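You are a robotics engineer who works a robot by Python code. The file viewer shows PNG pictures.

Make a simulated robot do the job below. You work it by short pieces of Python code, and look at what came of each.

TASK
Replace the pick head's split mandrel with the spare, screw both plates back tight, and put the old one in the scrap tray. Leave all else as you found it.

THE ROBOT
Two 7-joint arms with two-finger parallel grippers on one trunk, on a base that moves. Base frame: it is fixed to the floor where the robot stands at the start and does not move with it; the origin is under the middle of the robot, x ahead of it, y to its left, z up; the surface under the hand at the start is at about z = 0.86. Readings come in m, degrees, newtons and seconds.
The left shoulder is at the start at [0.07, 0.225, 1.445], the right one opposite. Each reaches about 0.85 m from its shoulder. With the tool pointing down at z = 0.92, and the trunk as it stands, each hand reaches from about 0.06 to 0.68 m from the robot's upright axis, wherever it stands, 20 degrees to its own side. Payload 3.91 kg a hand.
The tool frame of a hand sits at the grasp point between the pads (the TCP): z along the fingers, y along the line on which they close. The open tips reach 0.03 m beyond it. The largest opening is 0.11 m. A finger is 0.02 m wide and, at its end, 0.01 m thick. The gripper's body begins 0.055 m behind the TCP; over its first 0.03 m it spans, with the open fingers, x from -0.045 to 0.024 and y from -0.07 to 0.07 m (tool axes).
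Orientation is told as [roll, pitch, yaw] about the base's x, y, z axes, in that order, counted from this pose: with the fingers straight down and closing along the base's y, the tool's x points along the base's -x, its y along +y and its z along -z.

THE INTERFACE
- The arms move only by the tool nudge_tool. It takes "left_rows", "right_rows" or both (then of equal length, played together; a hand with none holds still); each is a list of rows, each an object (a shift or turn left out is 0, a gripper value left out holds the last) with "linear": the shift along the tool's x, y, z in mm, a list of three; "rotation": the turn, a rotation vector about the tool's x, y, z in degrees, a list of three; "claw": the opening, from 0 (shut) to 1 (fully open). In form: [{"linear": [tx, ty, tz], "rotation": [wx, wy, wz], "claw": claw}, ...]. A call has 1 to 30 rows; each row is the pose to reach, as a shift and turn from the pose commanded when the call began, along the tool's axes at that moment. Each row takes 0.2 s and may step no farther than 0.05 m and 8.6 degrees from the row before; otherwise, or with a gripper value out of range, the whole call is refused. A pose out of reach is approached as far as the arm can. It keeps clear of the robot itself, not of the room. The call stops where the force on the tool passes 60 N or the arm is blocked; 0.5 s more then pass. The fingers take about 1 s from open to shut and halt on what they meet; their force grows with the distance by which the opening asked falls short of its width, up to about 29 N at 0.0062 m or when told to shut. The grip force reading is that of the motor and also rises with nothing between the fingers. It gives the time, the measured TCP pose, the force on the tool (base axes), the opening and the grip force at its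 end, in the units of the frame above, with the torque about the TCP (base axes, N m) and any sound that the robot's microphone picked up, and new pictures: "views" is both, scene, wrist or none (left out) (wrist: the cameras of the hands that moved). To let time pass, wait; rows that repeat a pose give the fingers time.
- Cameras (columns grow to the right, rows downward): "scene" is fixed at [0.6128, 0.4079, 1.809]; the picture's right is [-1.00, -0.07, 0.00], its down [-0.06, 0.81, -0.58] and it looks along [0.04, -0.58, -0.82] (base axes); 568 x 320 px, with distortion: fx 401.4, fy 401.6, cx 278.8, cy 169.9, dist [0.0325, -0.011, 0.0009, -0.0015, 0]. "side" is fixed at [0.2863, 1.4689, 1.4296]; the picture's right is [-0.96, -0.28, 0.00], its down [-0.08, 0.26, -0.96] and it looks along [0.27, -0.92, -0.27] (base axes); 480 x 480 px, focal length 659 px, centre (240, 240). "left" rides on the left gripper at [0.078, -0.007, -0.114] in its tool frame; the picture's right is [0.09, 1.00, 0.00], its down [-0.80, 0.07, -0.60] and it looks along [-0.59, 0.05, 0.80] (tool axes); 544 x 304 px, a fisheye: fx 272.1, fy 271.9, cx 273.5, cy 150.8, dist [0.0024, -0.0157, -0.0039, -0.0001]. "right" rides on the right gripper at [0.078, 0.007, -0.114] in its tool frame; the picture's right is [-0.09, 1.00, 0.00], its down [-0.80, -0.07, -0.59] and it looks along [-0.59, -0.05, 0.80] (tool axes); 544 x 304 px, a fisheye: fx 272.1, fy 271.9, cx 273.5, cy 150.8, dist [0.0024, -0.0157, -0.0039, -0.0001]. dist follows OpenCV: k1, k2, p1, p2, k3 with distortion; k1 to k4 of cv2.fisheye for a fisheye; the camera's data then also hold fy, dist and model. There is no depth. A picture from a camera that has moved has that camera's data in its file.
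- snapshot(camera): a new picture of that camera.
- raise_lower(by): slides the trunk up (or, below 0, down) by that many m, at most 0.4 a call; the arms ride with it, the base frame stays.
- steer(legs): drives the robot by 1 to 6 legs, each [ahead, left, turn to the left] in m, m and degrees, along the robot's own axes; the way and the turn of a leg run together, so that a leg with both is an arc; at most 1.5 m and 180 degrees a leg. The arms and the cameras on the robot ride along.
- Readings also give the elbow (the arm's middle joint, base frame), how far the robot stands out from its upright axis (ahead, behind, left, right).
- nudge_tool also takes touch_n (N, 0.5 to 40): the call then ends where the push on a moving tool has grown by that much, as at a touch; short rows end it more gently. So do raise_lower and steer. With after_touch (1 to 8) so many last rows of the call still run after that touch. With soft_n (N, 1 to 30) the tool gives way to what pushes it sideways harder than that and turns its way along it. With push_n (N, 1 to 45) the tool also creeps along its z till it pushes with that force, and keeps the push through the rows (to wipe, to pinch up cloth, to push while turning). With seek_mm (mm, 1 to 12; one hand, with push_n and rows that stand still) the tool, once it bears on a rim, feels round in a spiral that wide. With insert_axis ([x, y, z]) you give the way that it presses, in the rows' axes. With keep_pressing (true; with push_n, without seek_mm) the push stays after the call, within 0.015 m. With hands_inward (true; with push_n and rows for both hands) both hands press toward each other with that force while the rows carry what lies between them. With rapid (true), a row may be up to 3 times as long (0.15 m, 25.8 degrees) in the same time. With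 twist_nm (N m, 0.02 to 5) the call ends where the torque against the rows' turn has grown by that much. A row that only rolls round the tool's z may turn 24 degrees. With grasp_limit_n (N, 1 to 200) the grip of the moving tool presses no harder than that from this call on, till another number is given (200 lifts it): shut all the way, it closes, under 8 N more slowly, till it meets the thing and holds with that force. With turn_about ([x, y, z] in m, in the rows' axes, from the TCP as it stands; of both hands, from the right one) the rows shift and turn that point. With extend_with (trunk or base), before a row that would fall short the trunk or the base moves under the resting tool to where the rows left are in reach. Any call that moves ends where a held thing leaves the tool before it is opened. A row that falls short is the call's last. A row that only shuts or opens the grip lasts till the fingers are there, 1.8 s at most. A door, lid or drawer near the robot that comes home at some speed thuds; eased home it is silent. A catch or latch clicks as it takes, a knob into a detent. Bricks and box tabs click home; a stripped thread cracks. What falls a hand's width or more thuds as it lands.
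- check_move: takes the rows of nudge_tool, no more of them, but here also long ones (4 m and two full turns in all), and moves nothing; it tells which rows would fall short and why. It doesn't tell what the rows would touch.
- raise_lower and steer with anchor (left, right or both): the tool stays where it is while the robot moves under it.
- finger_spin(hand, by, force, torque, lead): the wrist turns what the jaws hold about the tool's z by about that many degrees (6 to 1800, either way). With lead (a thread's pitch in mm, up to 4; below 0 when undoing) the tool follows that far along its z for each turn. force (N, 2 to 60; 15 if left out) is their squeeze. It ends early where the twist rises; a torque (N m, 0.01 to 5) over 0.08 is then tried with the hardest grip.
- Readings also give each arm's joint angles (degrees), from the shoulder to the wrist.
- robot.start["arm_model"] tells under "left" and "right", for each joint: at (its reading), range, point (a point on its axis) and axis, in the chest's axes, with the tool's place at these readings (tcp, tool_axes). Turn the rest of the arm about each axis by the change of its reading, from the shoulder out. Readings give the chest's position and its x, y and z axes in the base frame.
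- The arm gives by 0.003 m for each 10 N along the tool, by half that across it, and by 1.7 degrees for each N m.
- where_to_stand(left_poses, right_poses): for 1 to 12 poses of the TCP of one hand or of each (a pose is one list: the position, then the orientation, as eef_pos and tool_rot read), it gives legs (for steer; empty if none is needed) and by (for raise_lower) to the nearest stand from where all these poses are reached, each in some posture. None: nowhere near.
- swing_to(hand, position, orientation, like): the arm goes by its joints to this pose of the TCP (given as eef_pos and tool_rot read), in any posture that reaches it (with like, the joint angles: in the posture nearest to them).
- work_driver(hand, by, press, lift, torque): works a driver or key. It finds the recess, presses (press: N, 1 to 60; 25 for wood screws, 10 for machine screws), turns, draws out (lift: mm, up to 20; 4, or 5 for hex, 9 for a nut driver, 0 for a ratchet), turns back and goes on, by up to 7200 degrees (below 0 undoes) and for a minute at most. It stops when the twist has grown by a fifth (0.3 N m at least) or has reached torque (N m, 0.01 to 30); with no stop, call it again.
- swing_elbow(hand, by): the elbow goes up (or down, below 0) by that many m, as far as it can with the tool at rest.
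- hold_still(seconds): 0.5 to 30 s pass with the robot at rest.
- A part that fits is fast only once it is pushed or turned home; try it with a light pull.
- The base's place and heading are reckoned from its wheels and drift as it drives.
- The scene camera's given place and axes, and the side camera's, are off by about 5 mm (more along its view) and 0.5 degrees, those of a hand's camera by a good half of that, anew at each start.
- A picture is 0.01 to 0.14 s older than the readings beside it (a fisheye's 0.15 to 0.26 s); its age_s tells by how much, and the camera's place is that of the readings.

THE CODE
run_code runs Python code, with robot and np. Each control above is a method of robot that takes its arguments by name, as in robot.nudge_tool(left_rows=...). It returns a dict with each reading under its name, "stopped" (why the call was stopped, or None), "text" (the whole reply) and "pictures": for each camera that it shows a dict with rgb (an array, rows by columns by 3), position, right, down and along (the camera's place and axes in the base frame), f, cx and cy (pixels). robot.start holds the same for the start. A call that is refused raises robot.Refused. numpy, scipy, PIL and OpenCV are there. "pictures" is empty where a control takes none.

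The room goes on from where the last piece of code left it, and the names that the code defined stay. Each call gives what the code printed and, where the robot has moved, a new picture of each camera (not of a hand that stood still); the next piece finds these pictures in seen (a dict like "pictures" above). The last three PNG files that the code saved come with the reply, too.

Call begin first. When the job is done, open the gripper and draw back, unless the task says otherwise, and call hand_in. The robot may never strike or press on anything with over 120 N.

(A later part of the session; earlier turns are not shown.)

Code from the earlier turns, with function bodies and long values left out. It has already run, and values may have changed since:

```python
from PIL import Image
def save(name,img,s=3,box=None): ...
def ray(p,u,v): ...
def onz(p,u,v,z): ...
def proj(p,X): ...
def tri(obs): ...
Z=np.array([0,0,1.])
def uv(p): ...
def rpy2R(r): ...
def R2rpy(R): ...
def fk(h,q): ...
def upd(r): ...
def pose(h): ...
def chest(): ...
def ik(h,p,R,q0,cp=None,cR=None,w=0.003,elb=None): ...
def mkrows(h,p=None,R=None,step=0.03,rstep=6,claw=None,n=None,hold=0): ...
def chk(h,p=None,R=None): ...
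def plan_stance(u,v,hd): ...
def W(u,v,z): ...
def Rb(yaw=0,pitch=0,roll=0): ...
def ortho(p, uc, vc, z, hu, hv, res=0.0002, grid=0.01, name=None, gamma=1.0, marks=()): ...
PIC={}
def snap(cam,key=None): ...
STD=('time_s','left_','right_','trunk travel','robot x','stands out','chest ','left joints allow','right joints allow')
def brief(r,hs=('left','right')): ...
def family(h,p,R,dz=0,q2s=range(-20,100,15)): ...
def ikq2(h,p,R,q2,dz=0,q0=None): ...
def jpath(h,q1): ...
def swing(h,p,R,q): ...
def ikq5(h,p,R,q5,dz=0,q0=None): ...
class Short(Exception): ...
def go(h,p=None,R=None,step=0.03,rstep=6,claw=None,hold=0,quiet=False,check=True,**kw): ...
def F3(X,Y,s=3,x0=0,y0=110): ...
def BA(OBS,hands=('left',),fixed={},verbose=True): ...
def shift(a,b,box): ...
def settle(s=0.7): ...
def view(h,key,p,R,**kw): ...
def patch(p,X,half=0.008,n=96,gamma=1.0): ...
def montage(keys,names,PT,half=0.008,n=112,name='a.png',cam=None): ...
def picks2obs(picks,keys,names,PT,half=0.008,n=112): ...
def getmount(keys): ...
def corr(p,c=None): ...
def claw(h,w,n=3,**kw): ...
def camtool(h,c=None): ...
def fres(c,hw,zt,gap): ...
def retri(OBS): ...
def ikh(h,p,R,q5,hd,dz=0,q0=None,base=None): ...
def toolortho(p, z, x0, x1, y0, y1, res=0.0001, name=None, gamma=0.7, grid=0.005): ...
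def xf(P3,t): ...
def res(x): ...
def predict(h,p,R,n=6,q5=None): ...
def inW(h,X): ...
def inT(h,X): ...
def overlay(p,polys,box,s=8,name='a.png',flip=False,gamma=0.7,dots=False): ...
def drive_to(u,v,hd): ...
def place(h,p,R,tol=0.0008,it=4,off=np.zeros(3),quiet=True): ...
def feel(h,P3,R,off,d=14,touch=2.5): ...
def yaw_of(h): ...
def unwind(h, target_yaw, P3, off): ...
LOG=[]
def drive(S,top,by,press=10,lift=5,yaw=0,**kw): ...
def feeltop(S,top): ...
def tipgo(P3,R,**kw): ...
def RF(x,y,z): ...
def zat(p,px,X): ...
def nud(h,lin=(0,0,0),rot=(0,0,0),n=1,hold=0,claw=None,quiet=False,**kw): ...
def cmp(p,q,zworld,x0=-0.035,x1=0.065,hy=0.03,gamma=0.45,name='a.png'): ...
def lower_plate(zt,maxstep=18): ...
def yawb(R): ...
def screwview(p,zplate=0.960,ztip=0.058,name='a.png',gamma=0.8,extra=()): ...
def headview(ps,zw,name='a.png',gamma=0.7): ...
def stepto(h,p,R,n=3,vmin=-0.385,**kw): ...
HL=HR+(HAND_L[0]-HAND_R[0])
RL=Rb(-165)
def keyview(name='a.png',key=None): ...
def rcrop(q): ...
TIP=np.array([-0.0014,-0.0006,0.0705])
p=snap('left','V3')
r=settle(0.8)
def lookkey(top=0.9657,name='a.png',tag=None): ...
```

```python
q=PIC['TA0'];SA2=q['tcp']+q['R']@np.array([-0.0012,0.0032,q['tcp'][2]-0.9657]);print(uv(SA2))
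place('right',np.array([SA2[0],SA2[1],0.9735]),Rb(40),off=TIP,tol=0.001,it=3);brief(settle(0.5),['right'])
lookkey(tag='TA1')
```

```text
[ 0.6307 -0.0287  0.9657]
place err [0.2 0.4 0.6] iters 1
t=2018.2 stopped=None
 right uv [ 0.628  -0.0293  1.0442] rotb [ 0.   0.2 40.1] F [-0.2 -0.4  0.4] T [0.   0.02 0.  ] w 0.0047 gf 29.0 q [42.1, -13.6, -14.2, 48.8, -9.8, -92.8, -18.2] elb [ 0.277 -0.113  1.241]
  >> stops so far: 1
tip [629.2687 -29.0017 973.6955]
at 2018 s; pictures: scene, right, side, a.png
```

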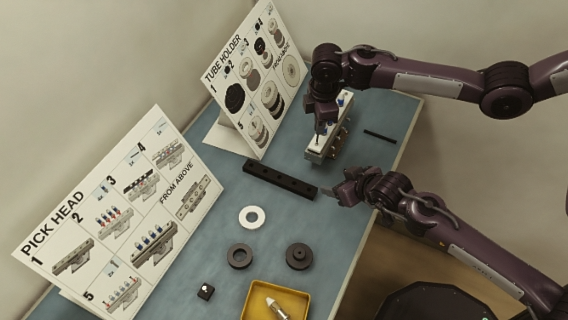

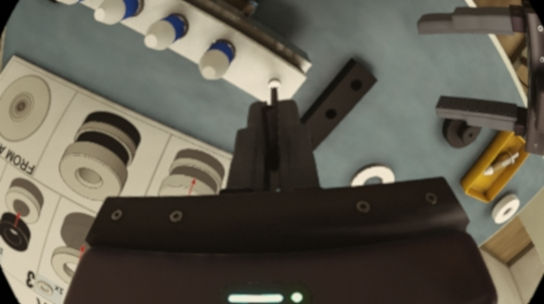

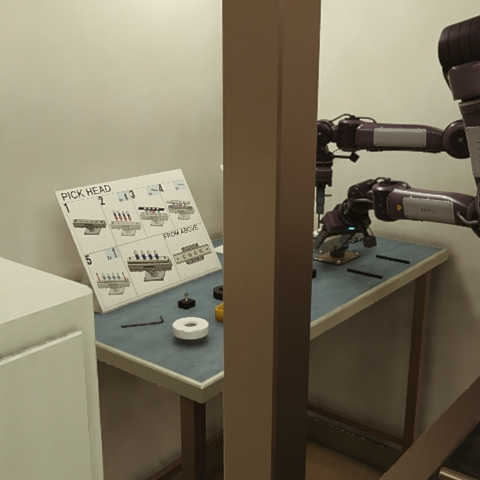

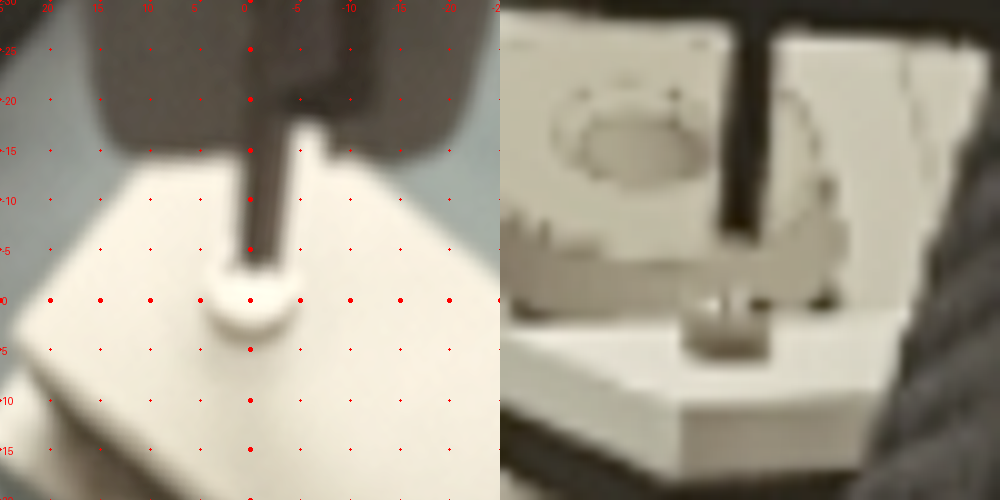

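```python
r=nud('right',(-0.9,0.5,1.0),n=2,quiet=True);r=settle(0.5)
r=upd(robot.work_driver(hand='right',by=720,press=10,lift=5));brief(r,['right']);LOG.append(r)
r=settle(0.6);brief(r,['right'])
lookkey(tag='TA2')
```

```text
t=2082.1 stopped=the bit has found no recess
 right uv [ 0.6298 -0.0236  1.0388] rotb [  -0.9    2.4 -146. ] F [-0.1 -0.6  0.1] T [-0.06  0.04 -0.02] w 0.0047 gf 28.7 q [65.2, -8.8, -37.6, 17.7, -69.2, -55.8, -129.8] elb [ 0.339 -0.144  1.334]
  >> stops so far: 1
  >> turned: 0.0
  >> stopped: the bit has found no recess
t=2082.7 stopped=None
 right uv [ 0.6294 -0.0235  1.0388] rotb [  -0.9    2.4 -146. ] F [-0.1 -0.1  1.3] T [-0.01 -0.02 -0.01] w 0.0047 gf 29.2 q [65.1, -8.7, -37.6, 17.9, -69.3, -55.8, -129.7] elb [ 0.338 -0.143  1.333]
  >> stops so far: 1
tip [629.7795 -21.2616 968.3213]
at 2083 s; pictures: scene, right, side, a.png
```

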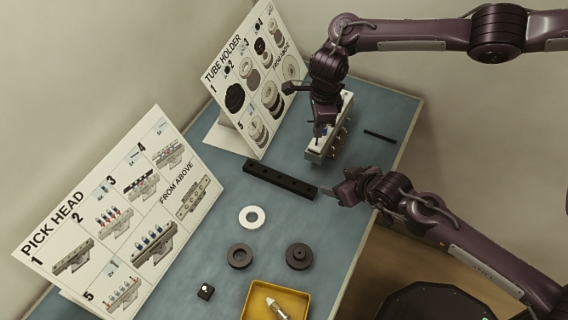

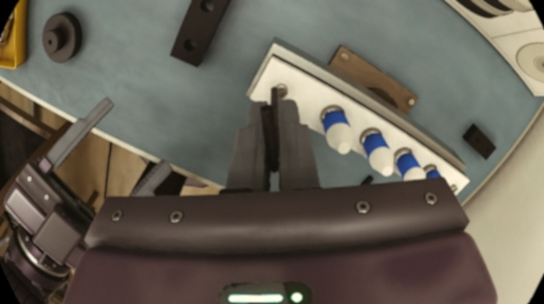

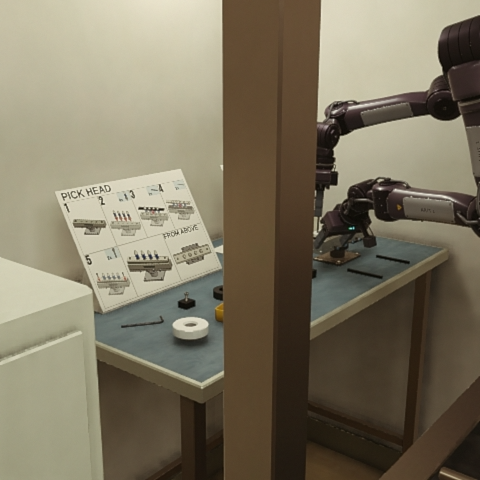

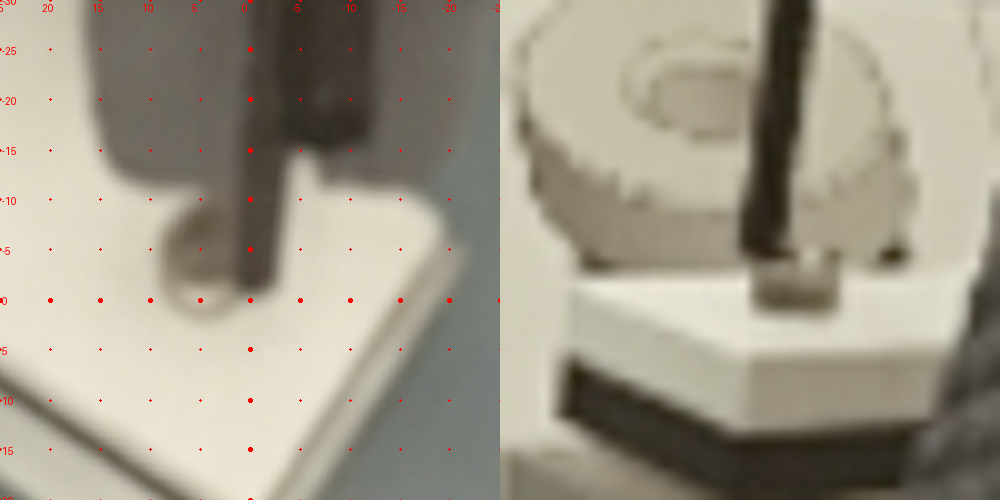

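```python
r=nud('right',(0,0,-10),n=3,quiet=True)
P3=np.array([SA2[0],SA2[1],0.980])
for y in (-90,-20,50,110):
    r=tipgo(P3,Rb(y),quiet=True)
place('right',np.array([SA2[0],SA2[1],0.9735]),Rb(110),off=TIP,tol=0.001,it=3);brief(settle(0.5),['right'])
lookkey(tag='TA3')
```

```text
Traceback (most recent call last):
  File "code179", line 4, in <module>
    r=tipgo(P3,Rb(y),quiet=True)
  File "code60", line 2, in tipgo
    def tipgo(P3,R,**kw): return go('right',P3-R@TIP,R,**kw)
                                 ~~^^^^^^^^^^^^^^^^^^^^^^^^^
  File "code22", line 6, in go
    if 'every row is in reach' not in t: raise Short(t)
                                         ^^^^^^^^^^^^^^
Short: right hand would fall short: row 9, 10 (row 9: joint 4, 7 at its end (1 is at the shoulder); short by 0.003 m and 5.0 degrees; another posture of the arm reaches the last pose; with extend_with the robot looks for a place from which the rows are in reach)
at 2084 s; pictures: scene, right, side
```

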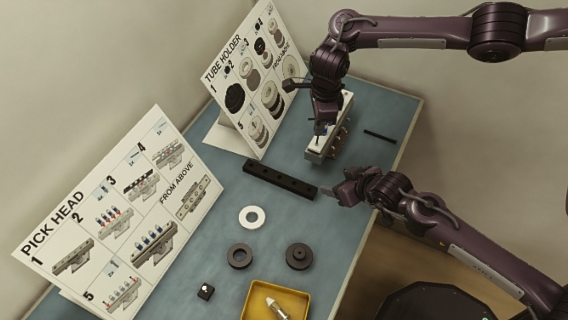

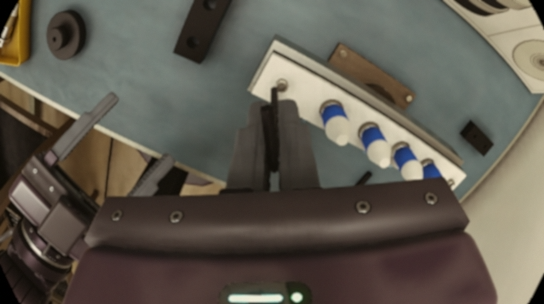

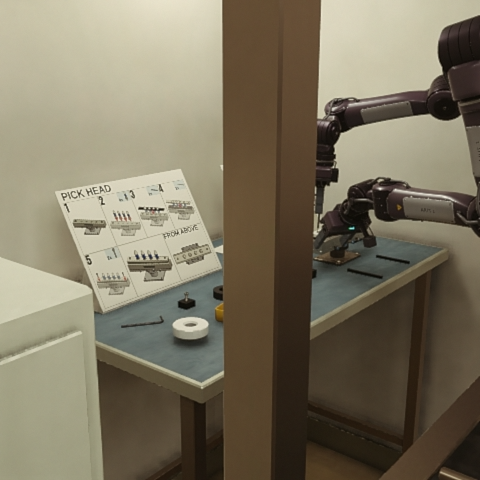

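```python
P3=np.array([SA2[0],SA2[1],0.980])
for y in (170,130,100):
    r=tipgo(P3,Rb(y))
place('right',np.array([SA2[0],SA2[1],0.9725]),Rb(100),off=TIP,tol=0.001,it=3);brief(settle(0.5),['right'])
lookkey(tag='TA3')
```

```text
t=2085.9 stopped=None
 right uv [ 0.6323 -0.0283  1.0525] rotb [ -0.2  -0.1 169.9] F [-0.4  0.5 -0.7] T [-0.03  0.03 -0.02] w 0.0047 gf 29.6 q [66.3, -10.0, -30.2, 15.9, -68.3, -64.3, -89.3] elb [ 0.34  -0.139  1.339]
  >> stops so far: 1
t=2087.6 stopped=None
 right uv [ 0.6312 -0.0324  1.0495] rotb [ -0.1   0.  129.9] F [ 0.3 -0.4 -0.6] T [0.01 0.01 0.  ] w 0.0047 gf 28.9 q [61.9, -9.1, -24.0, 21.9, -66.6, -71.5, -52.4] elb [ 0.331 -0.143  1.318]
  >> stops so far: 1
t=2089.0 stopped=None
 right uv [ 0.6297 -0.0294  1.0513] rotb [  0.3   0.3 100.2] F [-0.2  1.  -0.8] T [-0.05  0.02 -0.01] w 0.0047 gf 29.2 q [59.0, -9.8, -18.9, 25.5, -63.0, -77.8, -27.2] elb [ 0.329 -0.141  1.308]
  >> stops so far: 1
place err [1.1 0.4 0.8] iters 3
t=2092.8 stopped=None
 right uv [ 0.6315 -0.0295  1.0437] rotb [ 0.2  0.2 99.8] F [ 0.3  0.3 -1.2] T [ 0.01 -0.02  0.  ] w 0.0047 gf 29.4 q [58.9, -9.8, -20.1, 24.7, -60.7, -76.3, -28.6] elb [ 0.326 -0.141  1.306]
  >> stops so far: 1
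tip [631.632  -28.332  973.1939]
at 2093 s; pictures: scene, right, side, a.png
```

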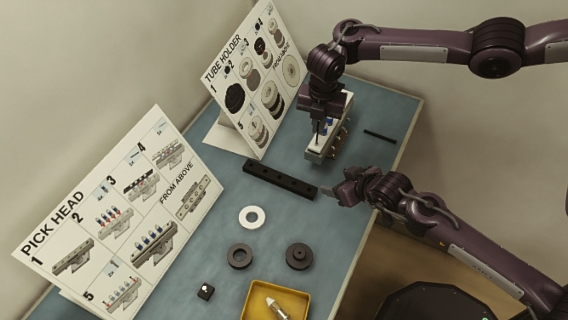

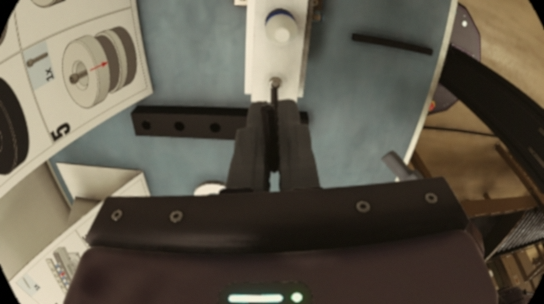

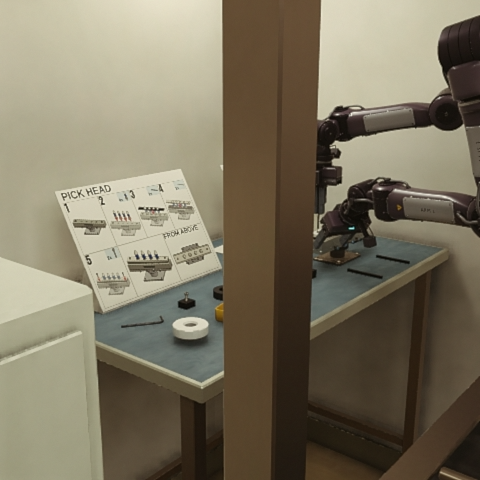

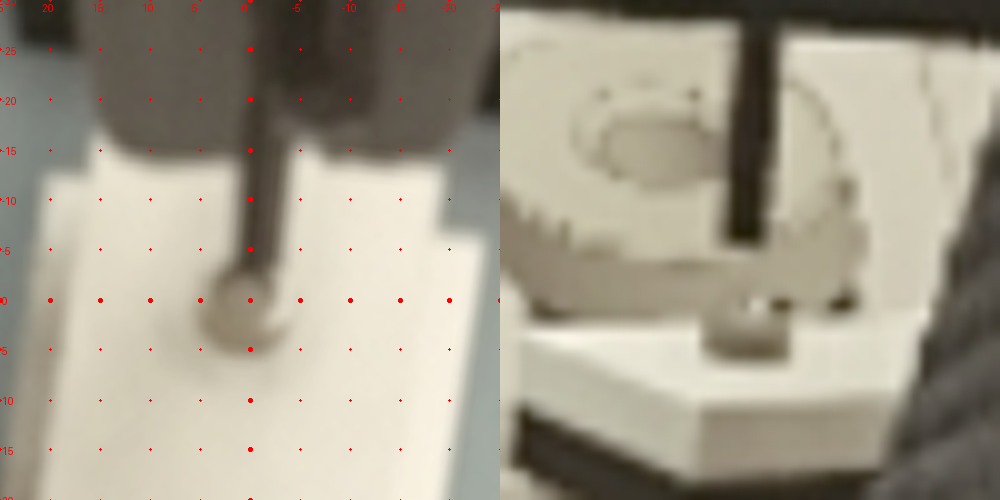

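```python
r=nud('right',(0,0,-6),n=2,quiet=True)
r=upd(robot.swing_elbow(hand='right',by=-0.06));brief(r,['right'])
place('right',np.array([SA2[0],SA2[1],0.9725]),Rb(100),off=TIP,tol=0.001,it=2);brief(settle(0.5),['right'])
lookkey(tag='TA4')
```

```text
t=2094.8 stopped=None
 right uv [ 0.6302 -0.0308  1.0508] rotb [ 0.1  0.2 99.8] F [ 0.6  1.  -0.4] T [-0.01 -0.    0.02] w 0.0047 gf 29.4 q [44.8, -12.8, -11.2, 46.1, -29.3, -92.5, -61.1] elb [ 0.284 -0.12   1.251]
  >> stops so far: 1
place err [-0.4 -1.2  0.4] iters 2
t=2098.1 stopped=None
 right uv [ 0.6301 -0.0319  1.0435] rotb [ 0.  -0.5 99.8] F [ 0.3 -0.7  0. ] T [-0.01 -0.01  0.02] w 0.0047 gf 29.0 q [44.6, -12.5, -11.1, 45.2, -29.7, -91.1, -61.1] elb [ 0.281 -0.122  1.251]
  >> stops so far: 1
tip [630.3402 -29.7811 973.0149]
at 2098 s; pictures: scene, side, a.png
```

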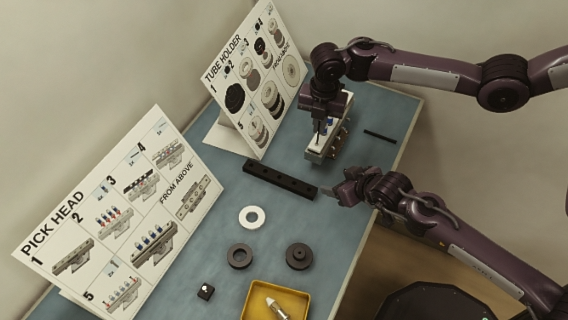

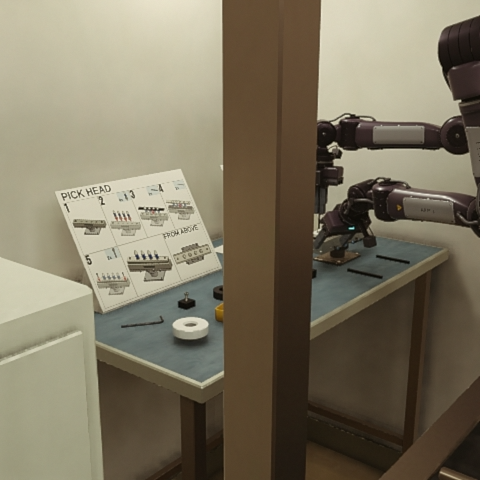

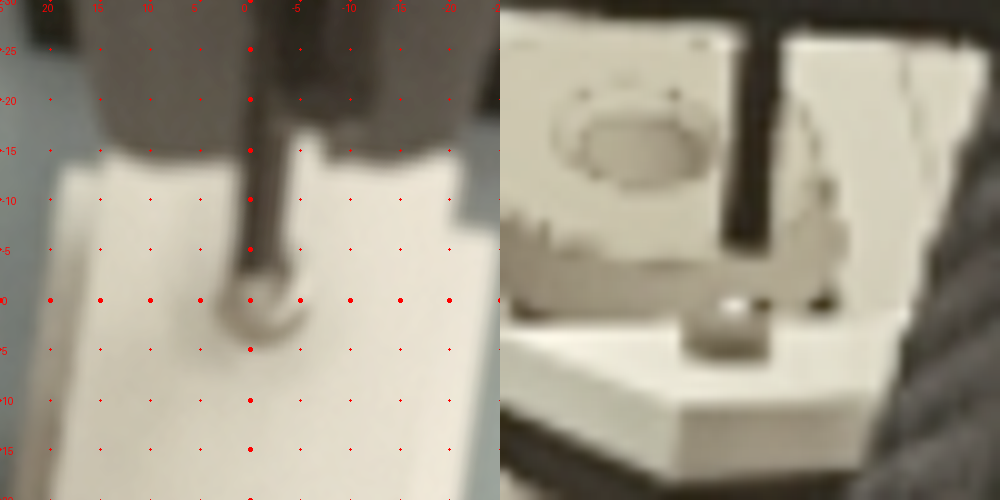

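```python
r=nud('right',(-0.9,-0.6,3.0),n=4,touch_n=3,quiet=True);r=settle(0.7);brief(r,['right'])
lookkey(tag='TA5')
```

```text
t=2099.9 stopped=None
 right uv [ 0.6304 -0.0297  1.0399] rotb [ 0.  -0.5 99.8] F [ 0.2  0.1 -0.1] T [-0.   -0.02 -0.02] w 0.0047 gf 29.4 q [44.3, -12.7, -11.9, 44.9, -25.5, -90.5, -64.5] elb [ 0.284 -0.12   1.247]
  >> stops so far: 1
tip [630.5989 -27.601  969.4149]
at 2100 s; pictures: scene, right, side, a.png
```

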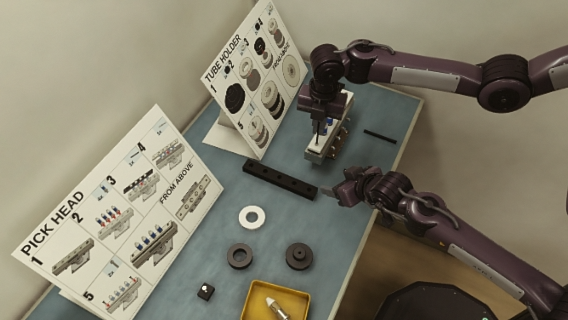

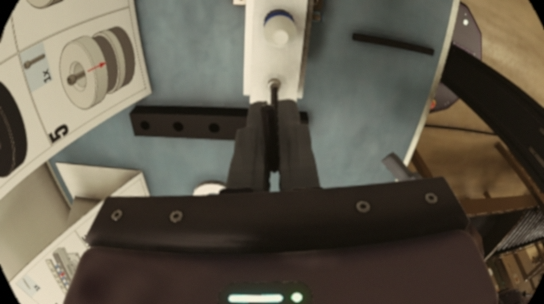

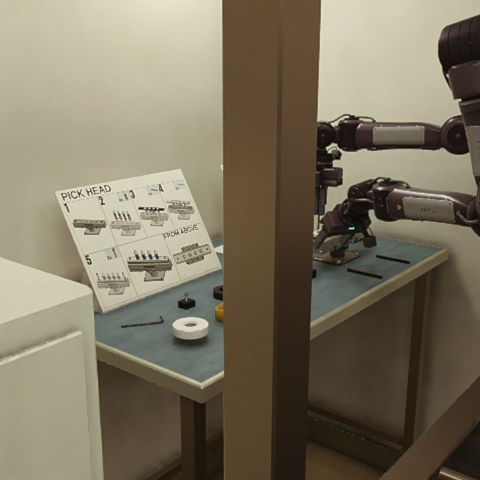

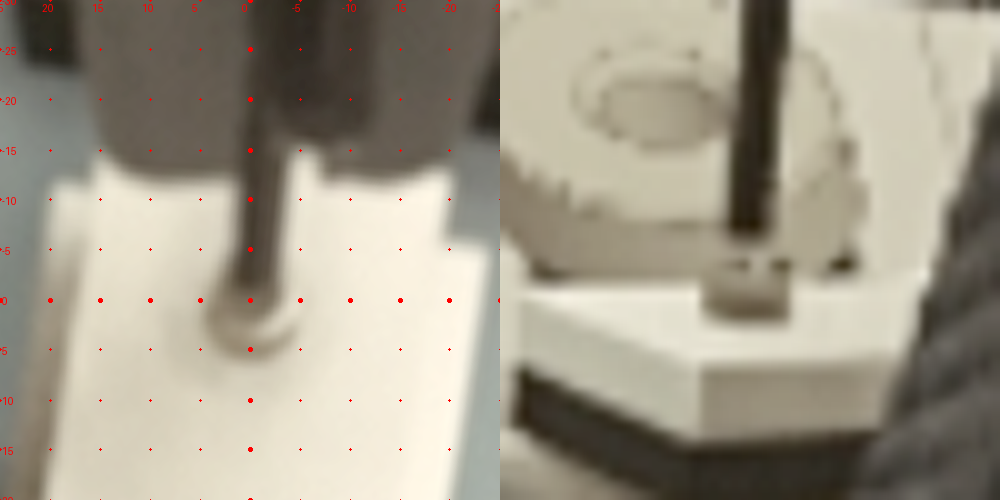

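```python
r=nud('right',(0,0.2,8),n=20,touch_n=5,quiet=True);r=settle(0.7);brief(r,['right'])
lookkey(tag='TA6')
```

```text
t=2103.6 stopped=stopped in row 16 (right hand): the force on the tool changed by as much as was asked; the commanded pose now lies on the row's line, as far along as the tool got
 right uv [ 0.6305 -0.0307  1.0371] rotb [ 0.1 -0.3 99.8] F [-0.6 -1.1  0.2] T [-0.09 -0.02  0.  ] w 0.0047 gf 29.3 q [44.5, -12.6, -12.3, 44.1, -25.4, -89.8, -64.5] elb [ 0.284 -0.126  1.246]
  >> stops so far: 1
  >> stopped in row 16 (right hand): the force on the tool changed by as much as was asked; the commanded pose now lies on the row's line, as far along as the tool got
t=2104.3 stopped=None
 right uv [ 0.6305 -0.0307  1.0371] rotb [ 0.  -0.3 99.8] F [-1.1 -1.5  0.9] T [-0.11 -0.   -0.02] w 0.0047 gf 29.1 q [44.5, -12.5, -12.3, 44.1, -25.4, -89.8, -64.5] elb [ 0.284 -0.126  1.246]
  >> stops so far: 1
tip [630.7608 -28.8805 966.6083]
at 2104 s; pictures: scene, right, side, a.png
```

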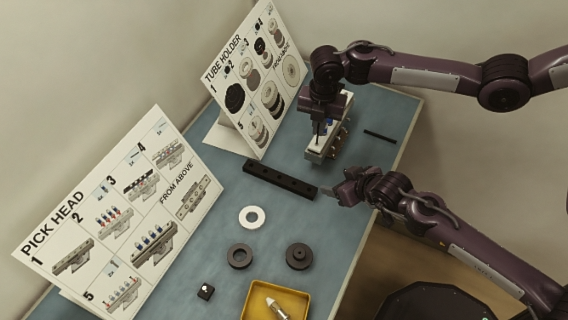

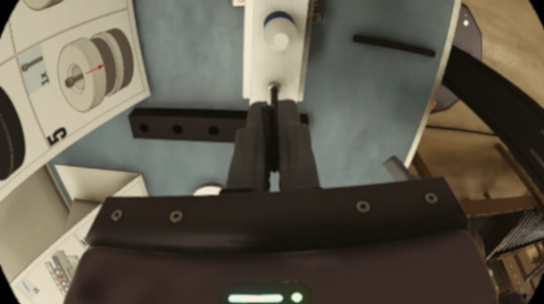

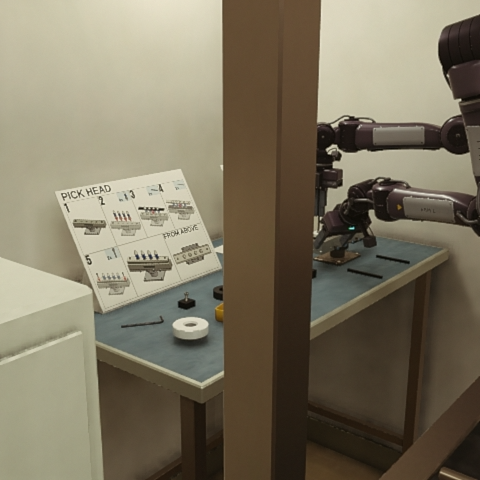

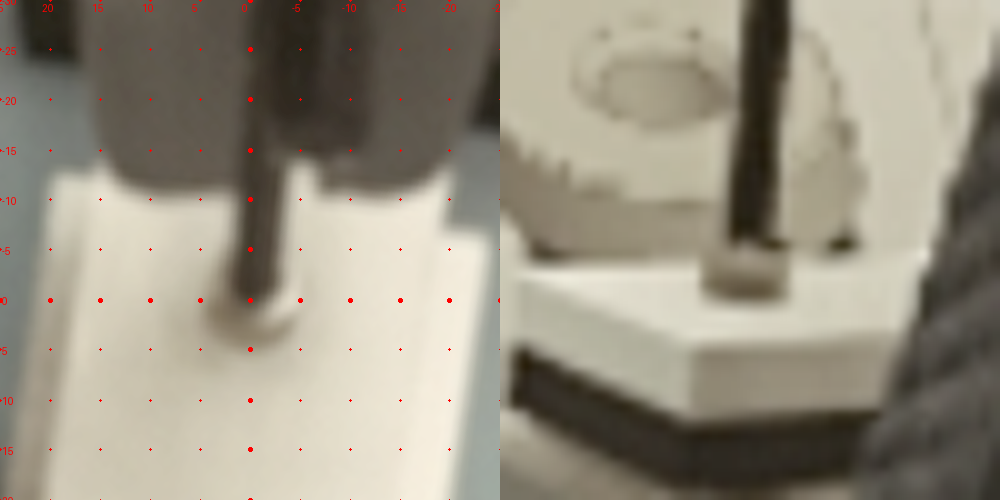

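```python
def roll(deg,n=30,**kw):
    r=nud('right',(0,0,0),rot=(0,0,deg),n=n,quiet=True,turn_about=[float(a) for a in TIP],**kw)
    brief(r,['right']);print('   tip',uv(inW('right',TIP)[0])*1000);return r
r=roll(66,push_n=7,twist_nm=0.2)
r=settle(0.6);brief(r,['right'])
lookkey(tag='TA7')
```

```text
t=2108.4 stopped=stopped in row 14 (right hand): the torque grew by the amount asked; the commanded pose is now the measured one
 right uv [ 0.6313 -0.0299  1.034 ] rotb [ 0.7  0.3 73.3] F [-0.7 -1.7  0.8] T [-0.12  0.01  0.04] w 0.0044 gf 29.5 q [43.5, -13.6, -13.7, 44.9, -12.7, -90.6, -49.1] elb [ 0.281 -0.12   1.246]
  >> stops so far: 1
  >> stopped in row 14 (right hand): the torque grew by the amount asked; the commanded pose is now the measured one
t=2108.4 stopped=stopped in row 14 (right hand): the torque grew by the amount asked; the commanded pose is now the measured one
 right uv [ 0.6313 -0.0299  1.034 ] rotb [ 0.7  0.3 73.3] F [-0.7 -1.7  0.8] T [-0.12  0.01  0.04] w 0.0044 gf 29.5 q [43.5, -13.6, -13.7, 44.9, -12.7, -90.6, -49.1] elb [ 0.281 -0.12   1.246]
  >> stops so far: 1
  >> stopped in row 14 (right hand): the torque grew by the amount asked; the commanded pose is now the measured one
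   tip [631.3687 -28.861  963.4916]
t=2109.0 stopped=None
 right uv [ 0.6311 -0.0299  1.034 ] rotb [ 0.6  0.2 73.3] F [-0.2 -2.1  0. ] T [-0.08  0.04  0.02] w 0.0044 gf 29.1 q [43.3, -13.5, -13.7, 45.1, -12.7, -90.5, -49.0] elb [ 0.281 -0.12   1.246]
  >> stops so far: 1
tip [631.2986 -28.7658 963.4931]
at 2109 s; pictures: scene, right, side, a.png
```

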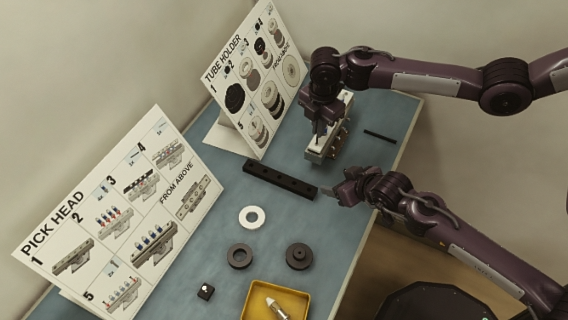

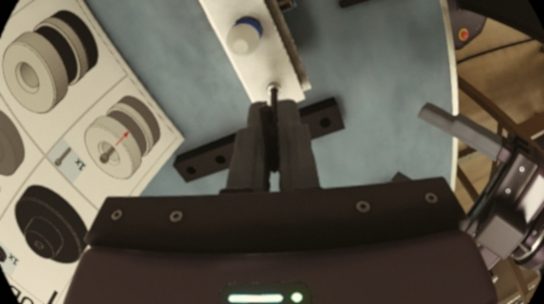

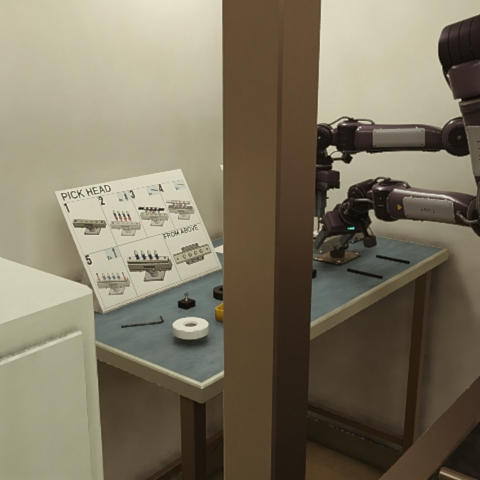

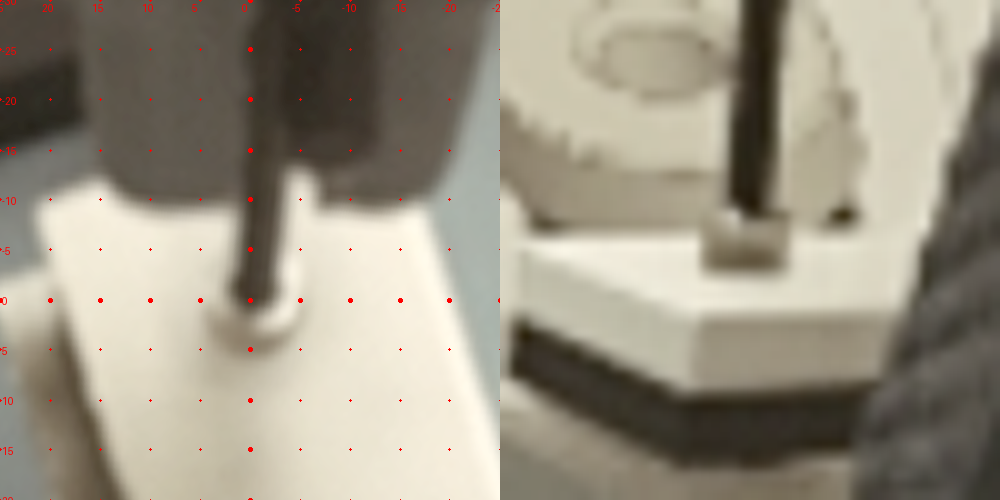

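```python
def steproll(d=3,nmax=10,tmax=0.6,wmax=0.0062):
    for i in range(nmax):
        r=nud('right',(0,0,0),rot=(0,0,d),n=2,hold=2,quiet=True,turn_about=[float(a) for a in TIP])
        T=uv(np.array(r['right_wrist_torque']));F=uv(np.array(r['right_force']))
        ex=[l for l in r['text'].split('\n') if not l.startswith(STD) and 'stops so far' not in l]
        print('yaw %.1f q7 %.1f'%(yaw_of('right'),r['right_joint angles'][6]),'T',np.round(T,2),'F',np.round(F,1),'w',r['right_grip_width'],r['right_gripper_force'],'tipz %.4f'%inW('right',TIP)[0][2],ex)
        if r['stopped'] or abs(T[2])>tmax or r['right_grip_width']>wmax or np.hypot(F[0],F[1])>12: break
    return r
r=nud('right',(0,0,3),n=8,touch_n=6,quiet=True)
r=nud('right',(0,0,1.5),n=2,hold=2,quiet=True);brief(r,['right'])
r=steproll(3,8,0.5)
```

```text
t=2111.3 stopped=stopped in row 8 (right hand): the force on the tool changed by as much as was asked; the commanded pose now lies on the row's line, as far along as the tool got
 right uv [ 0.6314 -0.0302  1.034 ] rotb [ 0.8  0.1 73.5] F [-1.2  0.9  0.3] T [0.01 0.02 0.07] w 0.0044 gf 29.3 q [43.6, -13.6, -13.3, 44.6, -12.9, -90.4, -49.3] elb [ 0.282 -0.119  1.249]
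  >> stops so far: 1
  >> stopped in row 8 (right hand): the force on the tool changed by as much as was asked; the commanded pose now lies on the row's line, as far along as the tool got
t=2112.3 stopped=None
 right uv [ 0.631  -0.0302  1.034 ] rotb [ 0.4 -0.1 73.5] F [-0.5  1.3  3.4] T [ 0.04 -0.04  0.04] w 0.0044 gf 29.4 q [43.2, -13.5, -13.4, 45.2, -12.9, -90.3, -49.2] elb [ 0.279 -0.116  1.245]
  >> stops so far: 1
yaw 70.8 q7 -47.6 T [ 0.01 -0.04  0.2 ] F [-0.5  0.4  3.9] w 0.0044 29.1 tipz 0.9626 []
yaw 67.8 q7 -45.9 T [0.01 0.07 0.21] F [-1.7  0.4  6. ] w 0.0044 29.1 tipz 0.9626 []
yaw 64.8 q7 -44.2 T [0.07 0.12 0.17] F [-2.5  0.9  6.2] w 0.0044 28.5 tipz 0.9626 []
yaw 61.8 q7 -42.5 T [-0.02  0.07  0.16] F [-2.5 -0.8  4.3] w 0.0044 28.7 tipz 0.9626 []
yaw 59.0 q7 -40.7 T [-0.    0.03  0.23] F [-2.5  0.2  6.1] w 0.0044 29.1 tipz 0.9626 []
yaw 55.9 q7 -38.9 T [ 0.   -0.01  0.19] F [-1.9 -0.6  3.6] w 0.0044 28.6 tipz 0.9626 []
yaw 53.0 q7 -37.2 T [-0.02  0.01  0.19] F [-2.3  0.2  6.3] w 0.0044 29.1 tipz 0.9626 []
yaw 50.0 q7 -35.5 T [0.06 0.02 0.21] F [-2.2 -0.4  5.1] w 0.0044 28.9 tipz 0.9626 []
at 2120 s; pictures: scene, right, side
```

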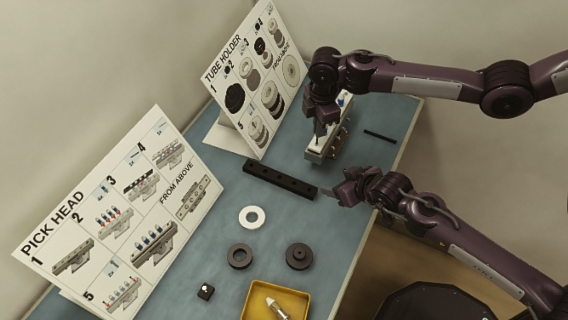

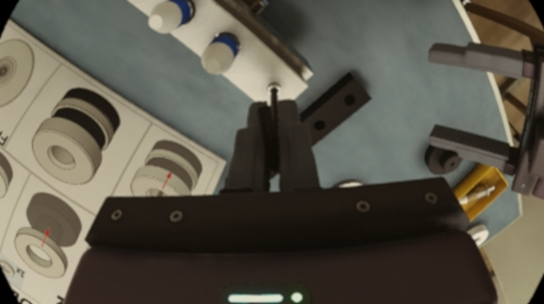

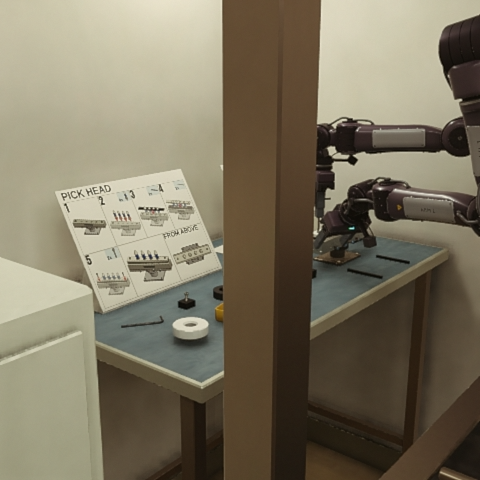

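```python
q=snap('right','TA8');p=snap('left','TA8l')
def rcrop2(q): return np.array(Image.fromarray((255*(q['rgb']/255.)**0.45).astype(np.uint8)).crop((232,70,312,200)).resize((400,650),Image.BICUBIC))
Image.fromarray(np.hstack([rcrop2(PIC['TA6']),rcrop2(PIC['TA7']),rcrop2(q)])).save('a.png')
s=snap('side');Image.fromarray(s['rgb']).crop((280,130,380,260)).resize((800,1040),Image.BICUBIC).save('b.png')
```

```text
at 2120 s; pictures: a.png, b.png
```

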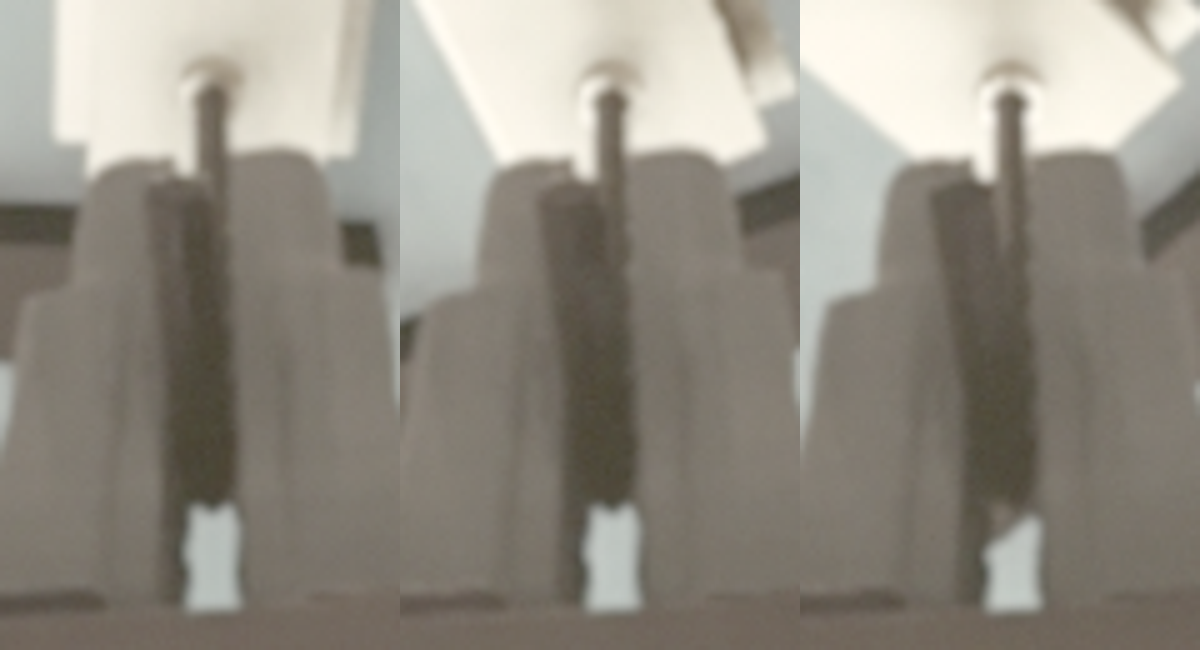

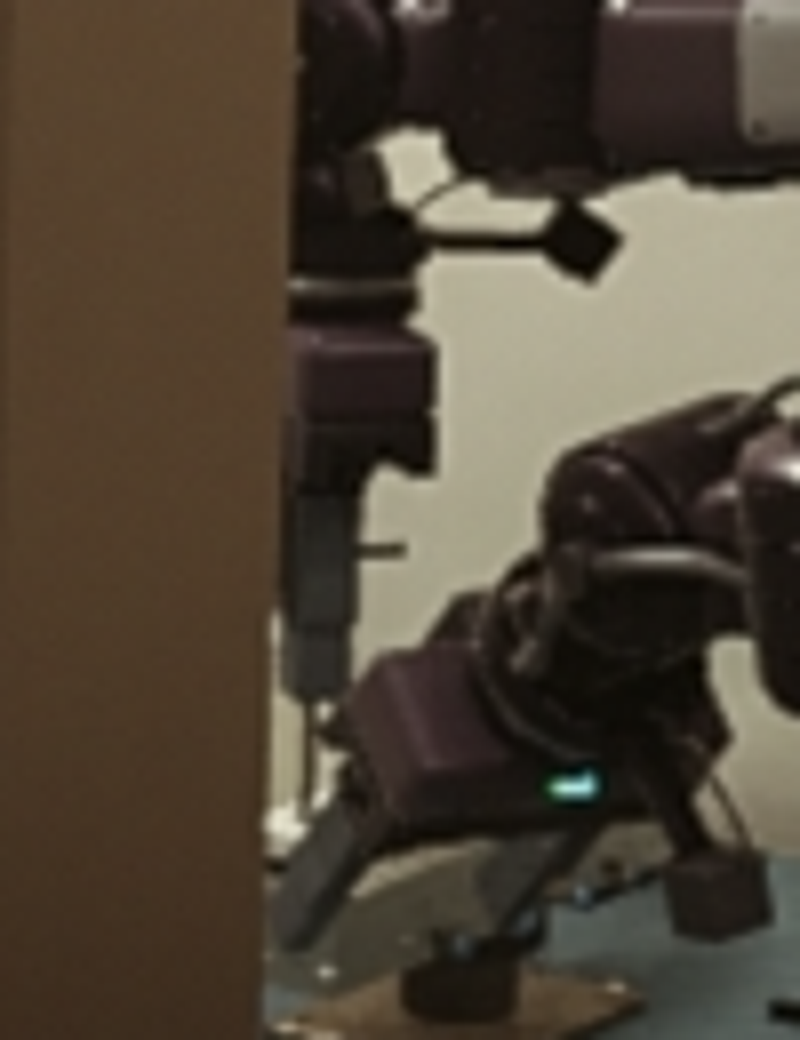

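```python
r=steproll(6,16,0.45)
q=snap('right','TA9')
Image.fromarray(np.hstack([rcrop2(PIC['TA6']),rcrop2(PIC['TA8']),rcrop2(q)])).save('b.png')
lookkey(tag='TA9')
```

```text
yaw 43.8 q7 -32.0 T [0.01 0.01 0.26] F [-2.7  0.8  4.5] w 0.0044 28.8 tipz 0.9626 []
yaw 37.8 q7 -28.4 T [0.03 0.08 0.3 ] F [-3.1 -1.1  3.9] w 0.0045 29.1 tipz 0.9632 []
yaw 32.3 q7 -25.2 T [0.11 0.05 0.26] F [-2.4  0.7  4.8] w 0.0045 28.8 tipz 0.9632 []
yaw 26.3 q7 -15.5 T [0.05 0.01 0.24] F [-3.1 -1.6  5.9] w 0.0048 28.6 tipz 0.9632 []
yaw 20.0 q7 -11.9 T [0.01 0.08 0.36] F [-2.5 -0.7  4.6] w 0.0048 29.5 tipz 0.9632 []
yaw 14.3 q7 -8.4 T [0.04 0.11 0.27] F [-3.3 -1.9  4.9] w 0.0049 28.7 tipz 0.9632 []
yaw 8.4 q7 -5.1 T [0.2  0.04 0.41] F [-3.4 -0.9  4.4] w 0.0053 28.5 tipz 0.9632 []
yaw 2.2 q7 -1.6 T [0.27 0.13 0.44] F [-5.   0.4  5.2] w 0.0055 29.2 tipz 0.9632 []
t=2127.6 stopped=stopped in row 2 (right hand): the arm was blocked (arm near the robot's body); the commanded pose is now the measured one
 right uv [ 0.6298 -0.0287  1.0337] rotb [0.8 0.7 1.8] F [-2.5 -0.2 -0.2] T [ 0.18 -0.03  0.27] w 0.0054 gf 29.3 q [42.9, -16.1, -15.5, 44.7, 14.4, -90.4, -1.6] elb [ 0.275 -0.102  1.247]
  >> stops so far: 2
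  >> stopped in row 2 (right hand): the arm was blocked (arm near the robot's body); the commanded pose is now the measured one
yaw 1.8 q7 -1.6 T [ 0.18 -0.03  0.27] F [-2.5 -0.2 -0.2] w 0.0054 29.3 tipz 0.9632 ["stopped in row 2 (right hand): the arm was blocked (arm near the robot's body); the commanded pose is now the measured one"]
tip [630.35   -28.317  963.1867]
at 2128 s; pictures: scene, right, side, b.png, a.png
```

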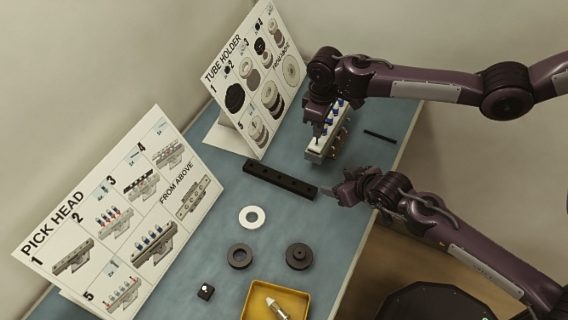

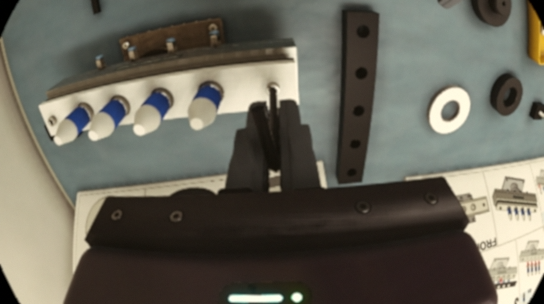

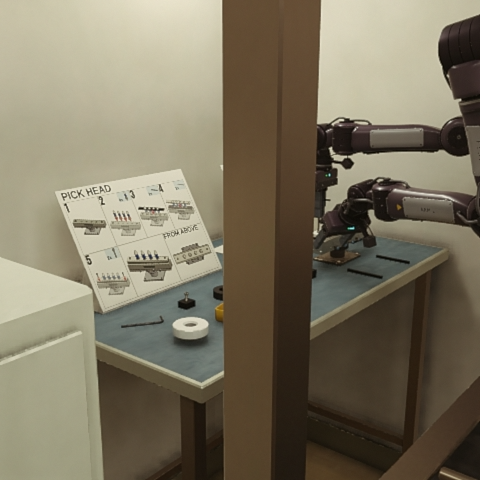

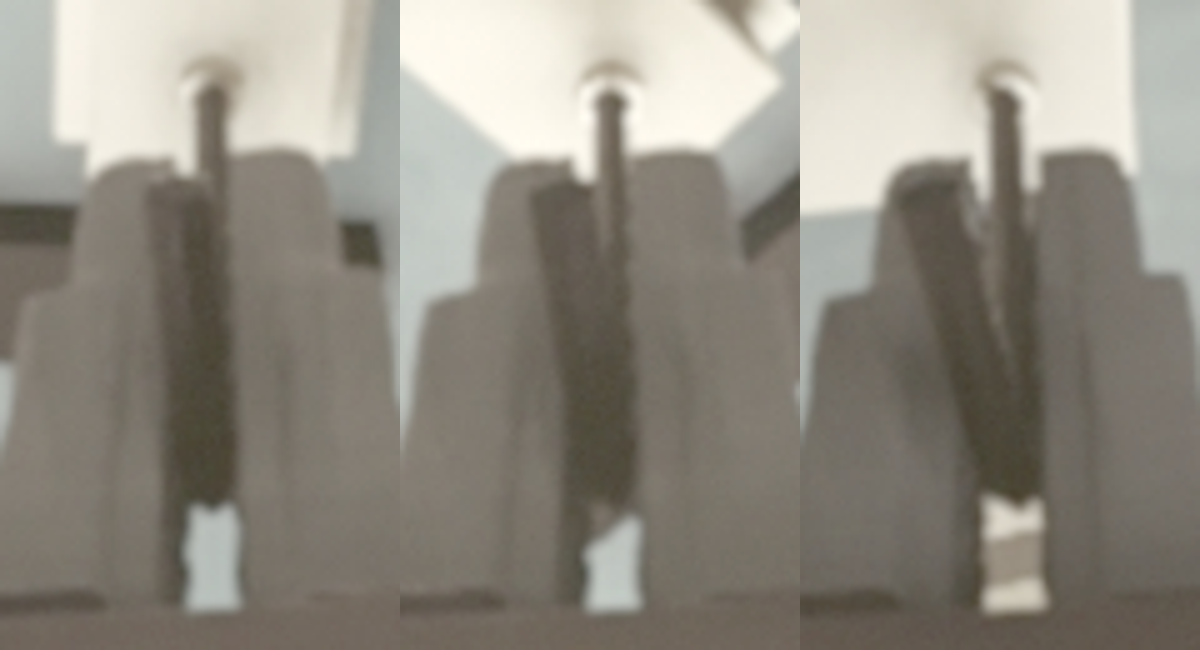

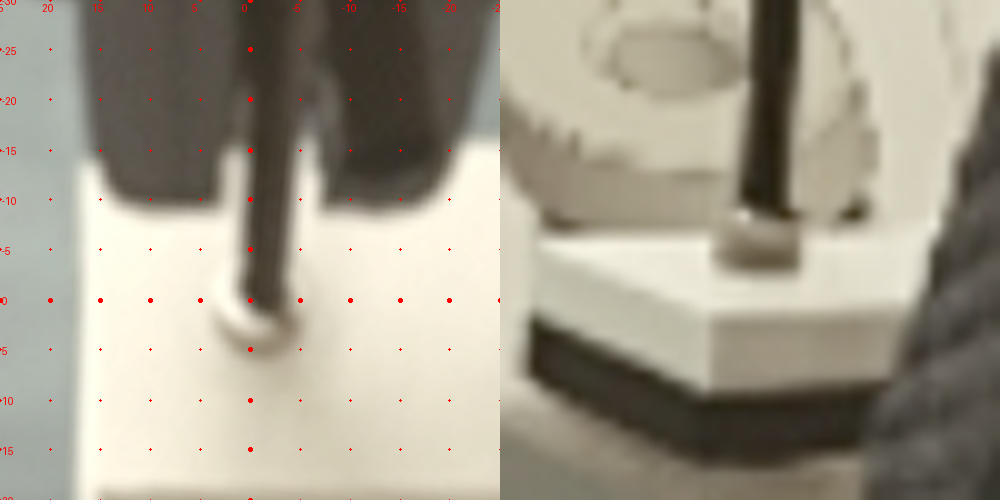

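```python
for i in range(6):
    r=steproll(-3,1,9)
    if uv(np.array(r['right_wrist_torque']))[2]<0.04: break
YA=yaw_of('right');print('free yaw',YA)
r=nud('right',(0,0,-9),n=12,touch_n=8,quiet=True);r=settle(0.6);brief(r,['right'])
lookkey(tag='TA10')
Image.fromarray(np.hstack([rcrop2(PIC['TA4']),rcrop2(PIC['TA10'])])).save('b.png')
```

```text
yaw 4.6 q7 -3.1 T [0.01 0.07 0.28] F [-2.6  0.4  0.3] w 0.0049 28.8 tipz 0.9621 []
yaw 7.5 q7 -4.8 T [-0.09  0.06  0.14] F [-1.9 -1.7  0.4] w 0.0047 29.2 tipz 0.9621 []
yaw 10.4 q7 -6.4 T [-0.08 -0.04  0.02] F [ 0.8 -1.2  2.6] w 0.0047 29.0 tipz 0.9621 []
free yaw 10.400000000000002
t=2133.7 stopped=None
 right uv [ 0.629  -0.0294  1.0411] rotb [ 1.   0.6 10.2] F [-0.6  0.1 -0.5] T [ 0.01  0.02 -0.01] w 0.0047 gf 28.9 q [42.8, -15.6, -15.3, 46.3, 10.2, -91.7, -6.3] elb [ 0.274 -0.105  1.246]
  >> stops so far: 2
tip [629.5635 -28.6515 970.5895]
at 2134 s; pictures: scene, right, side, a.png, b.png
```

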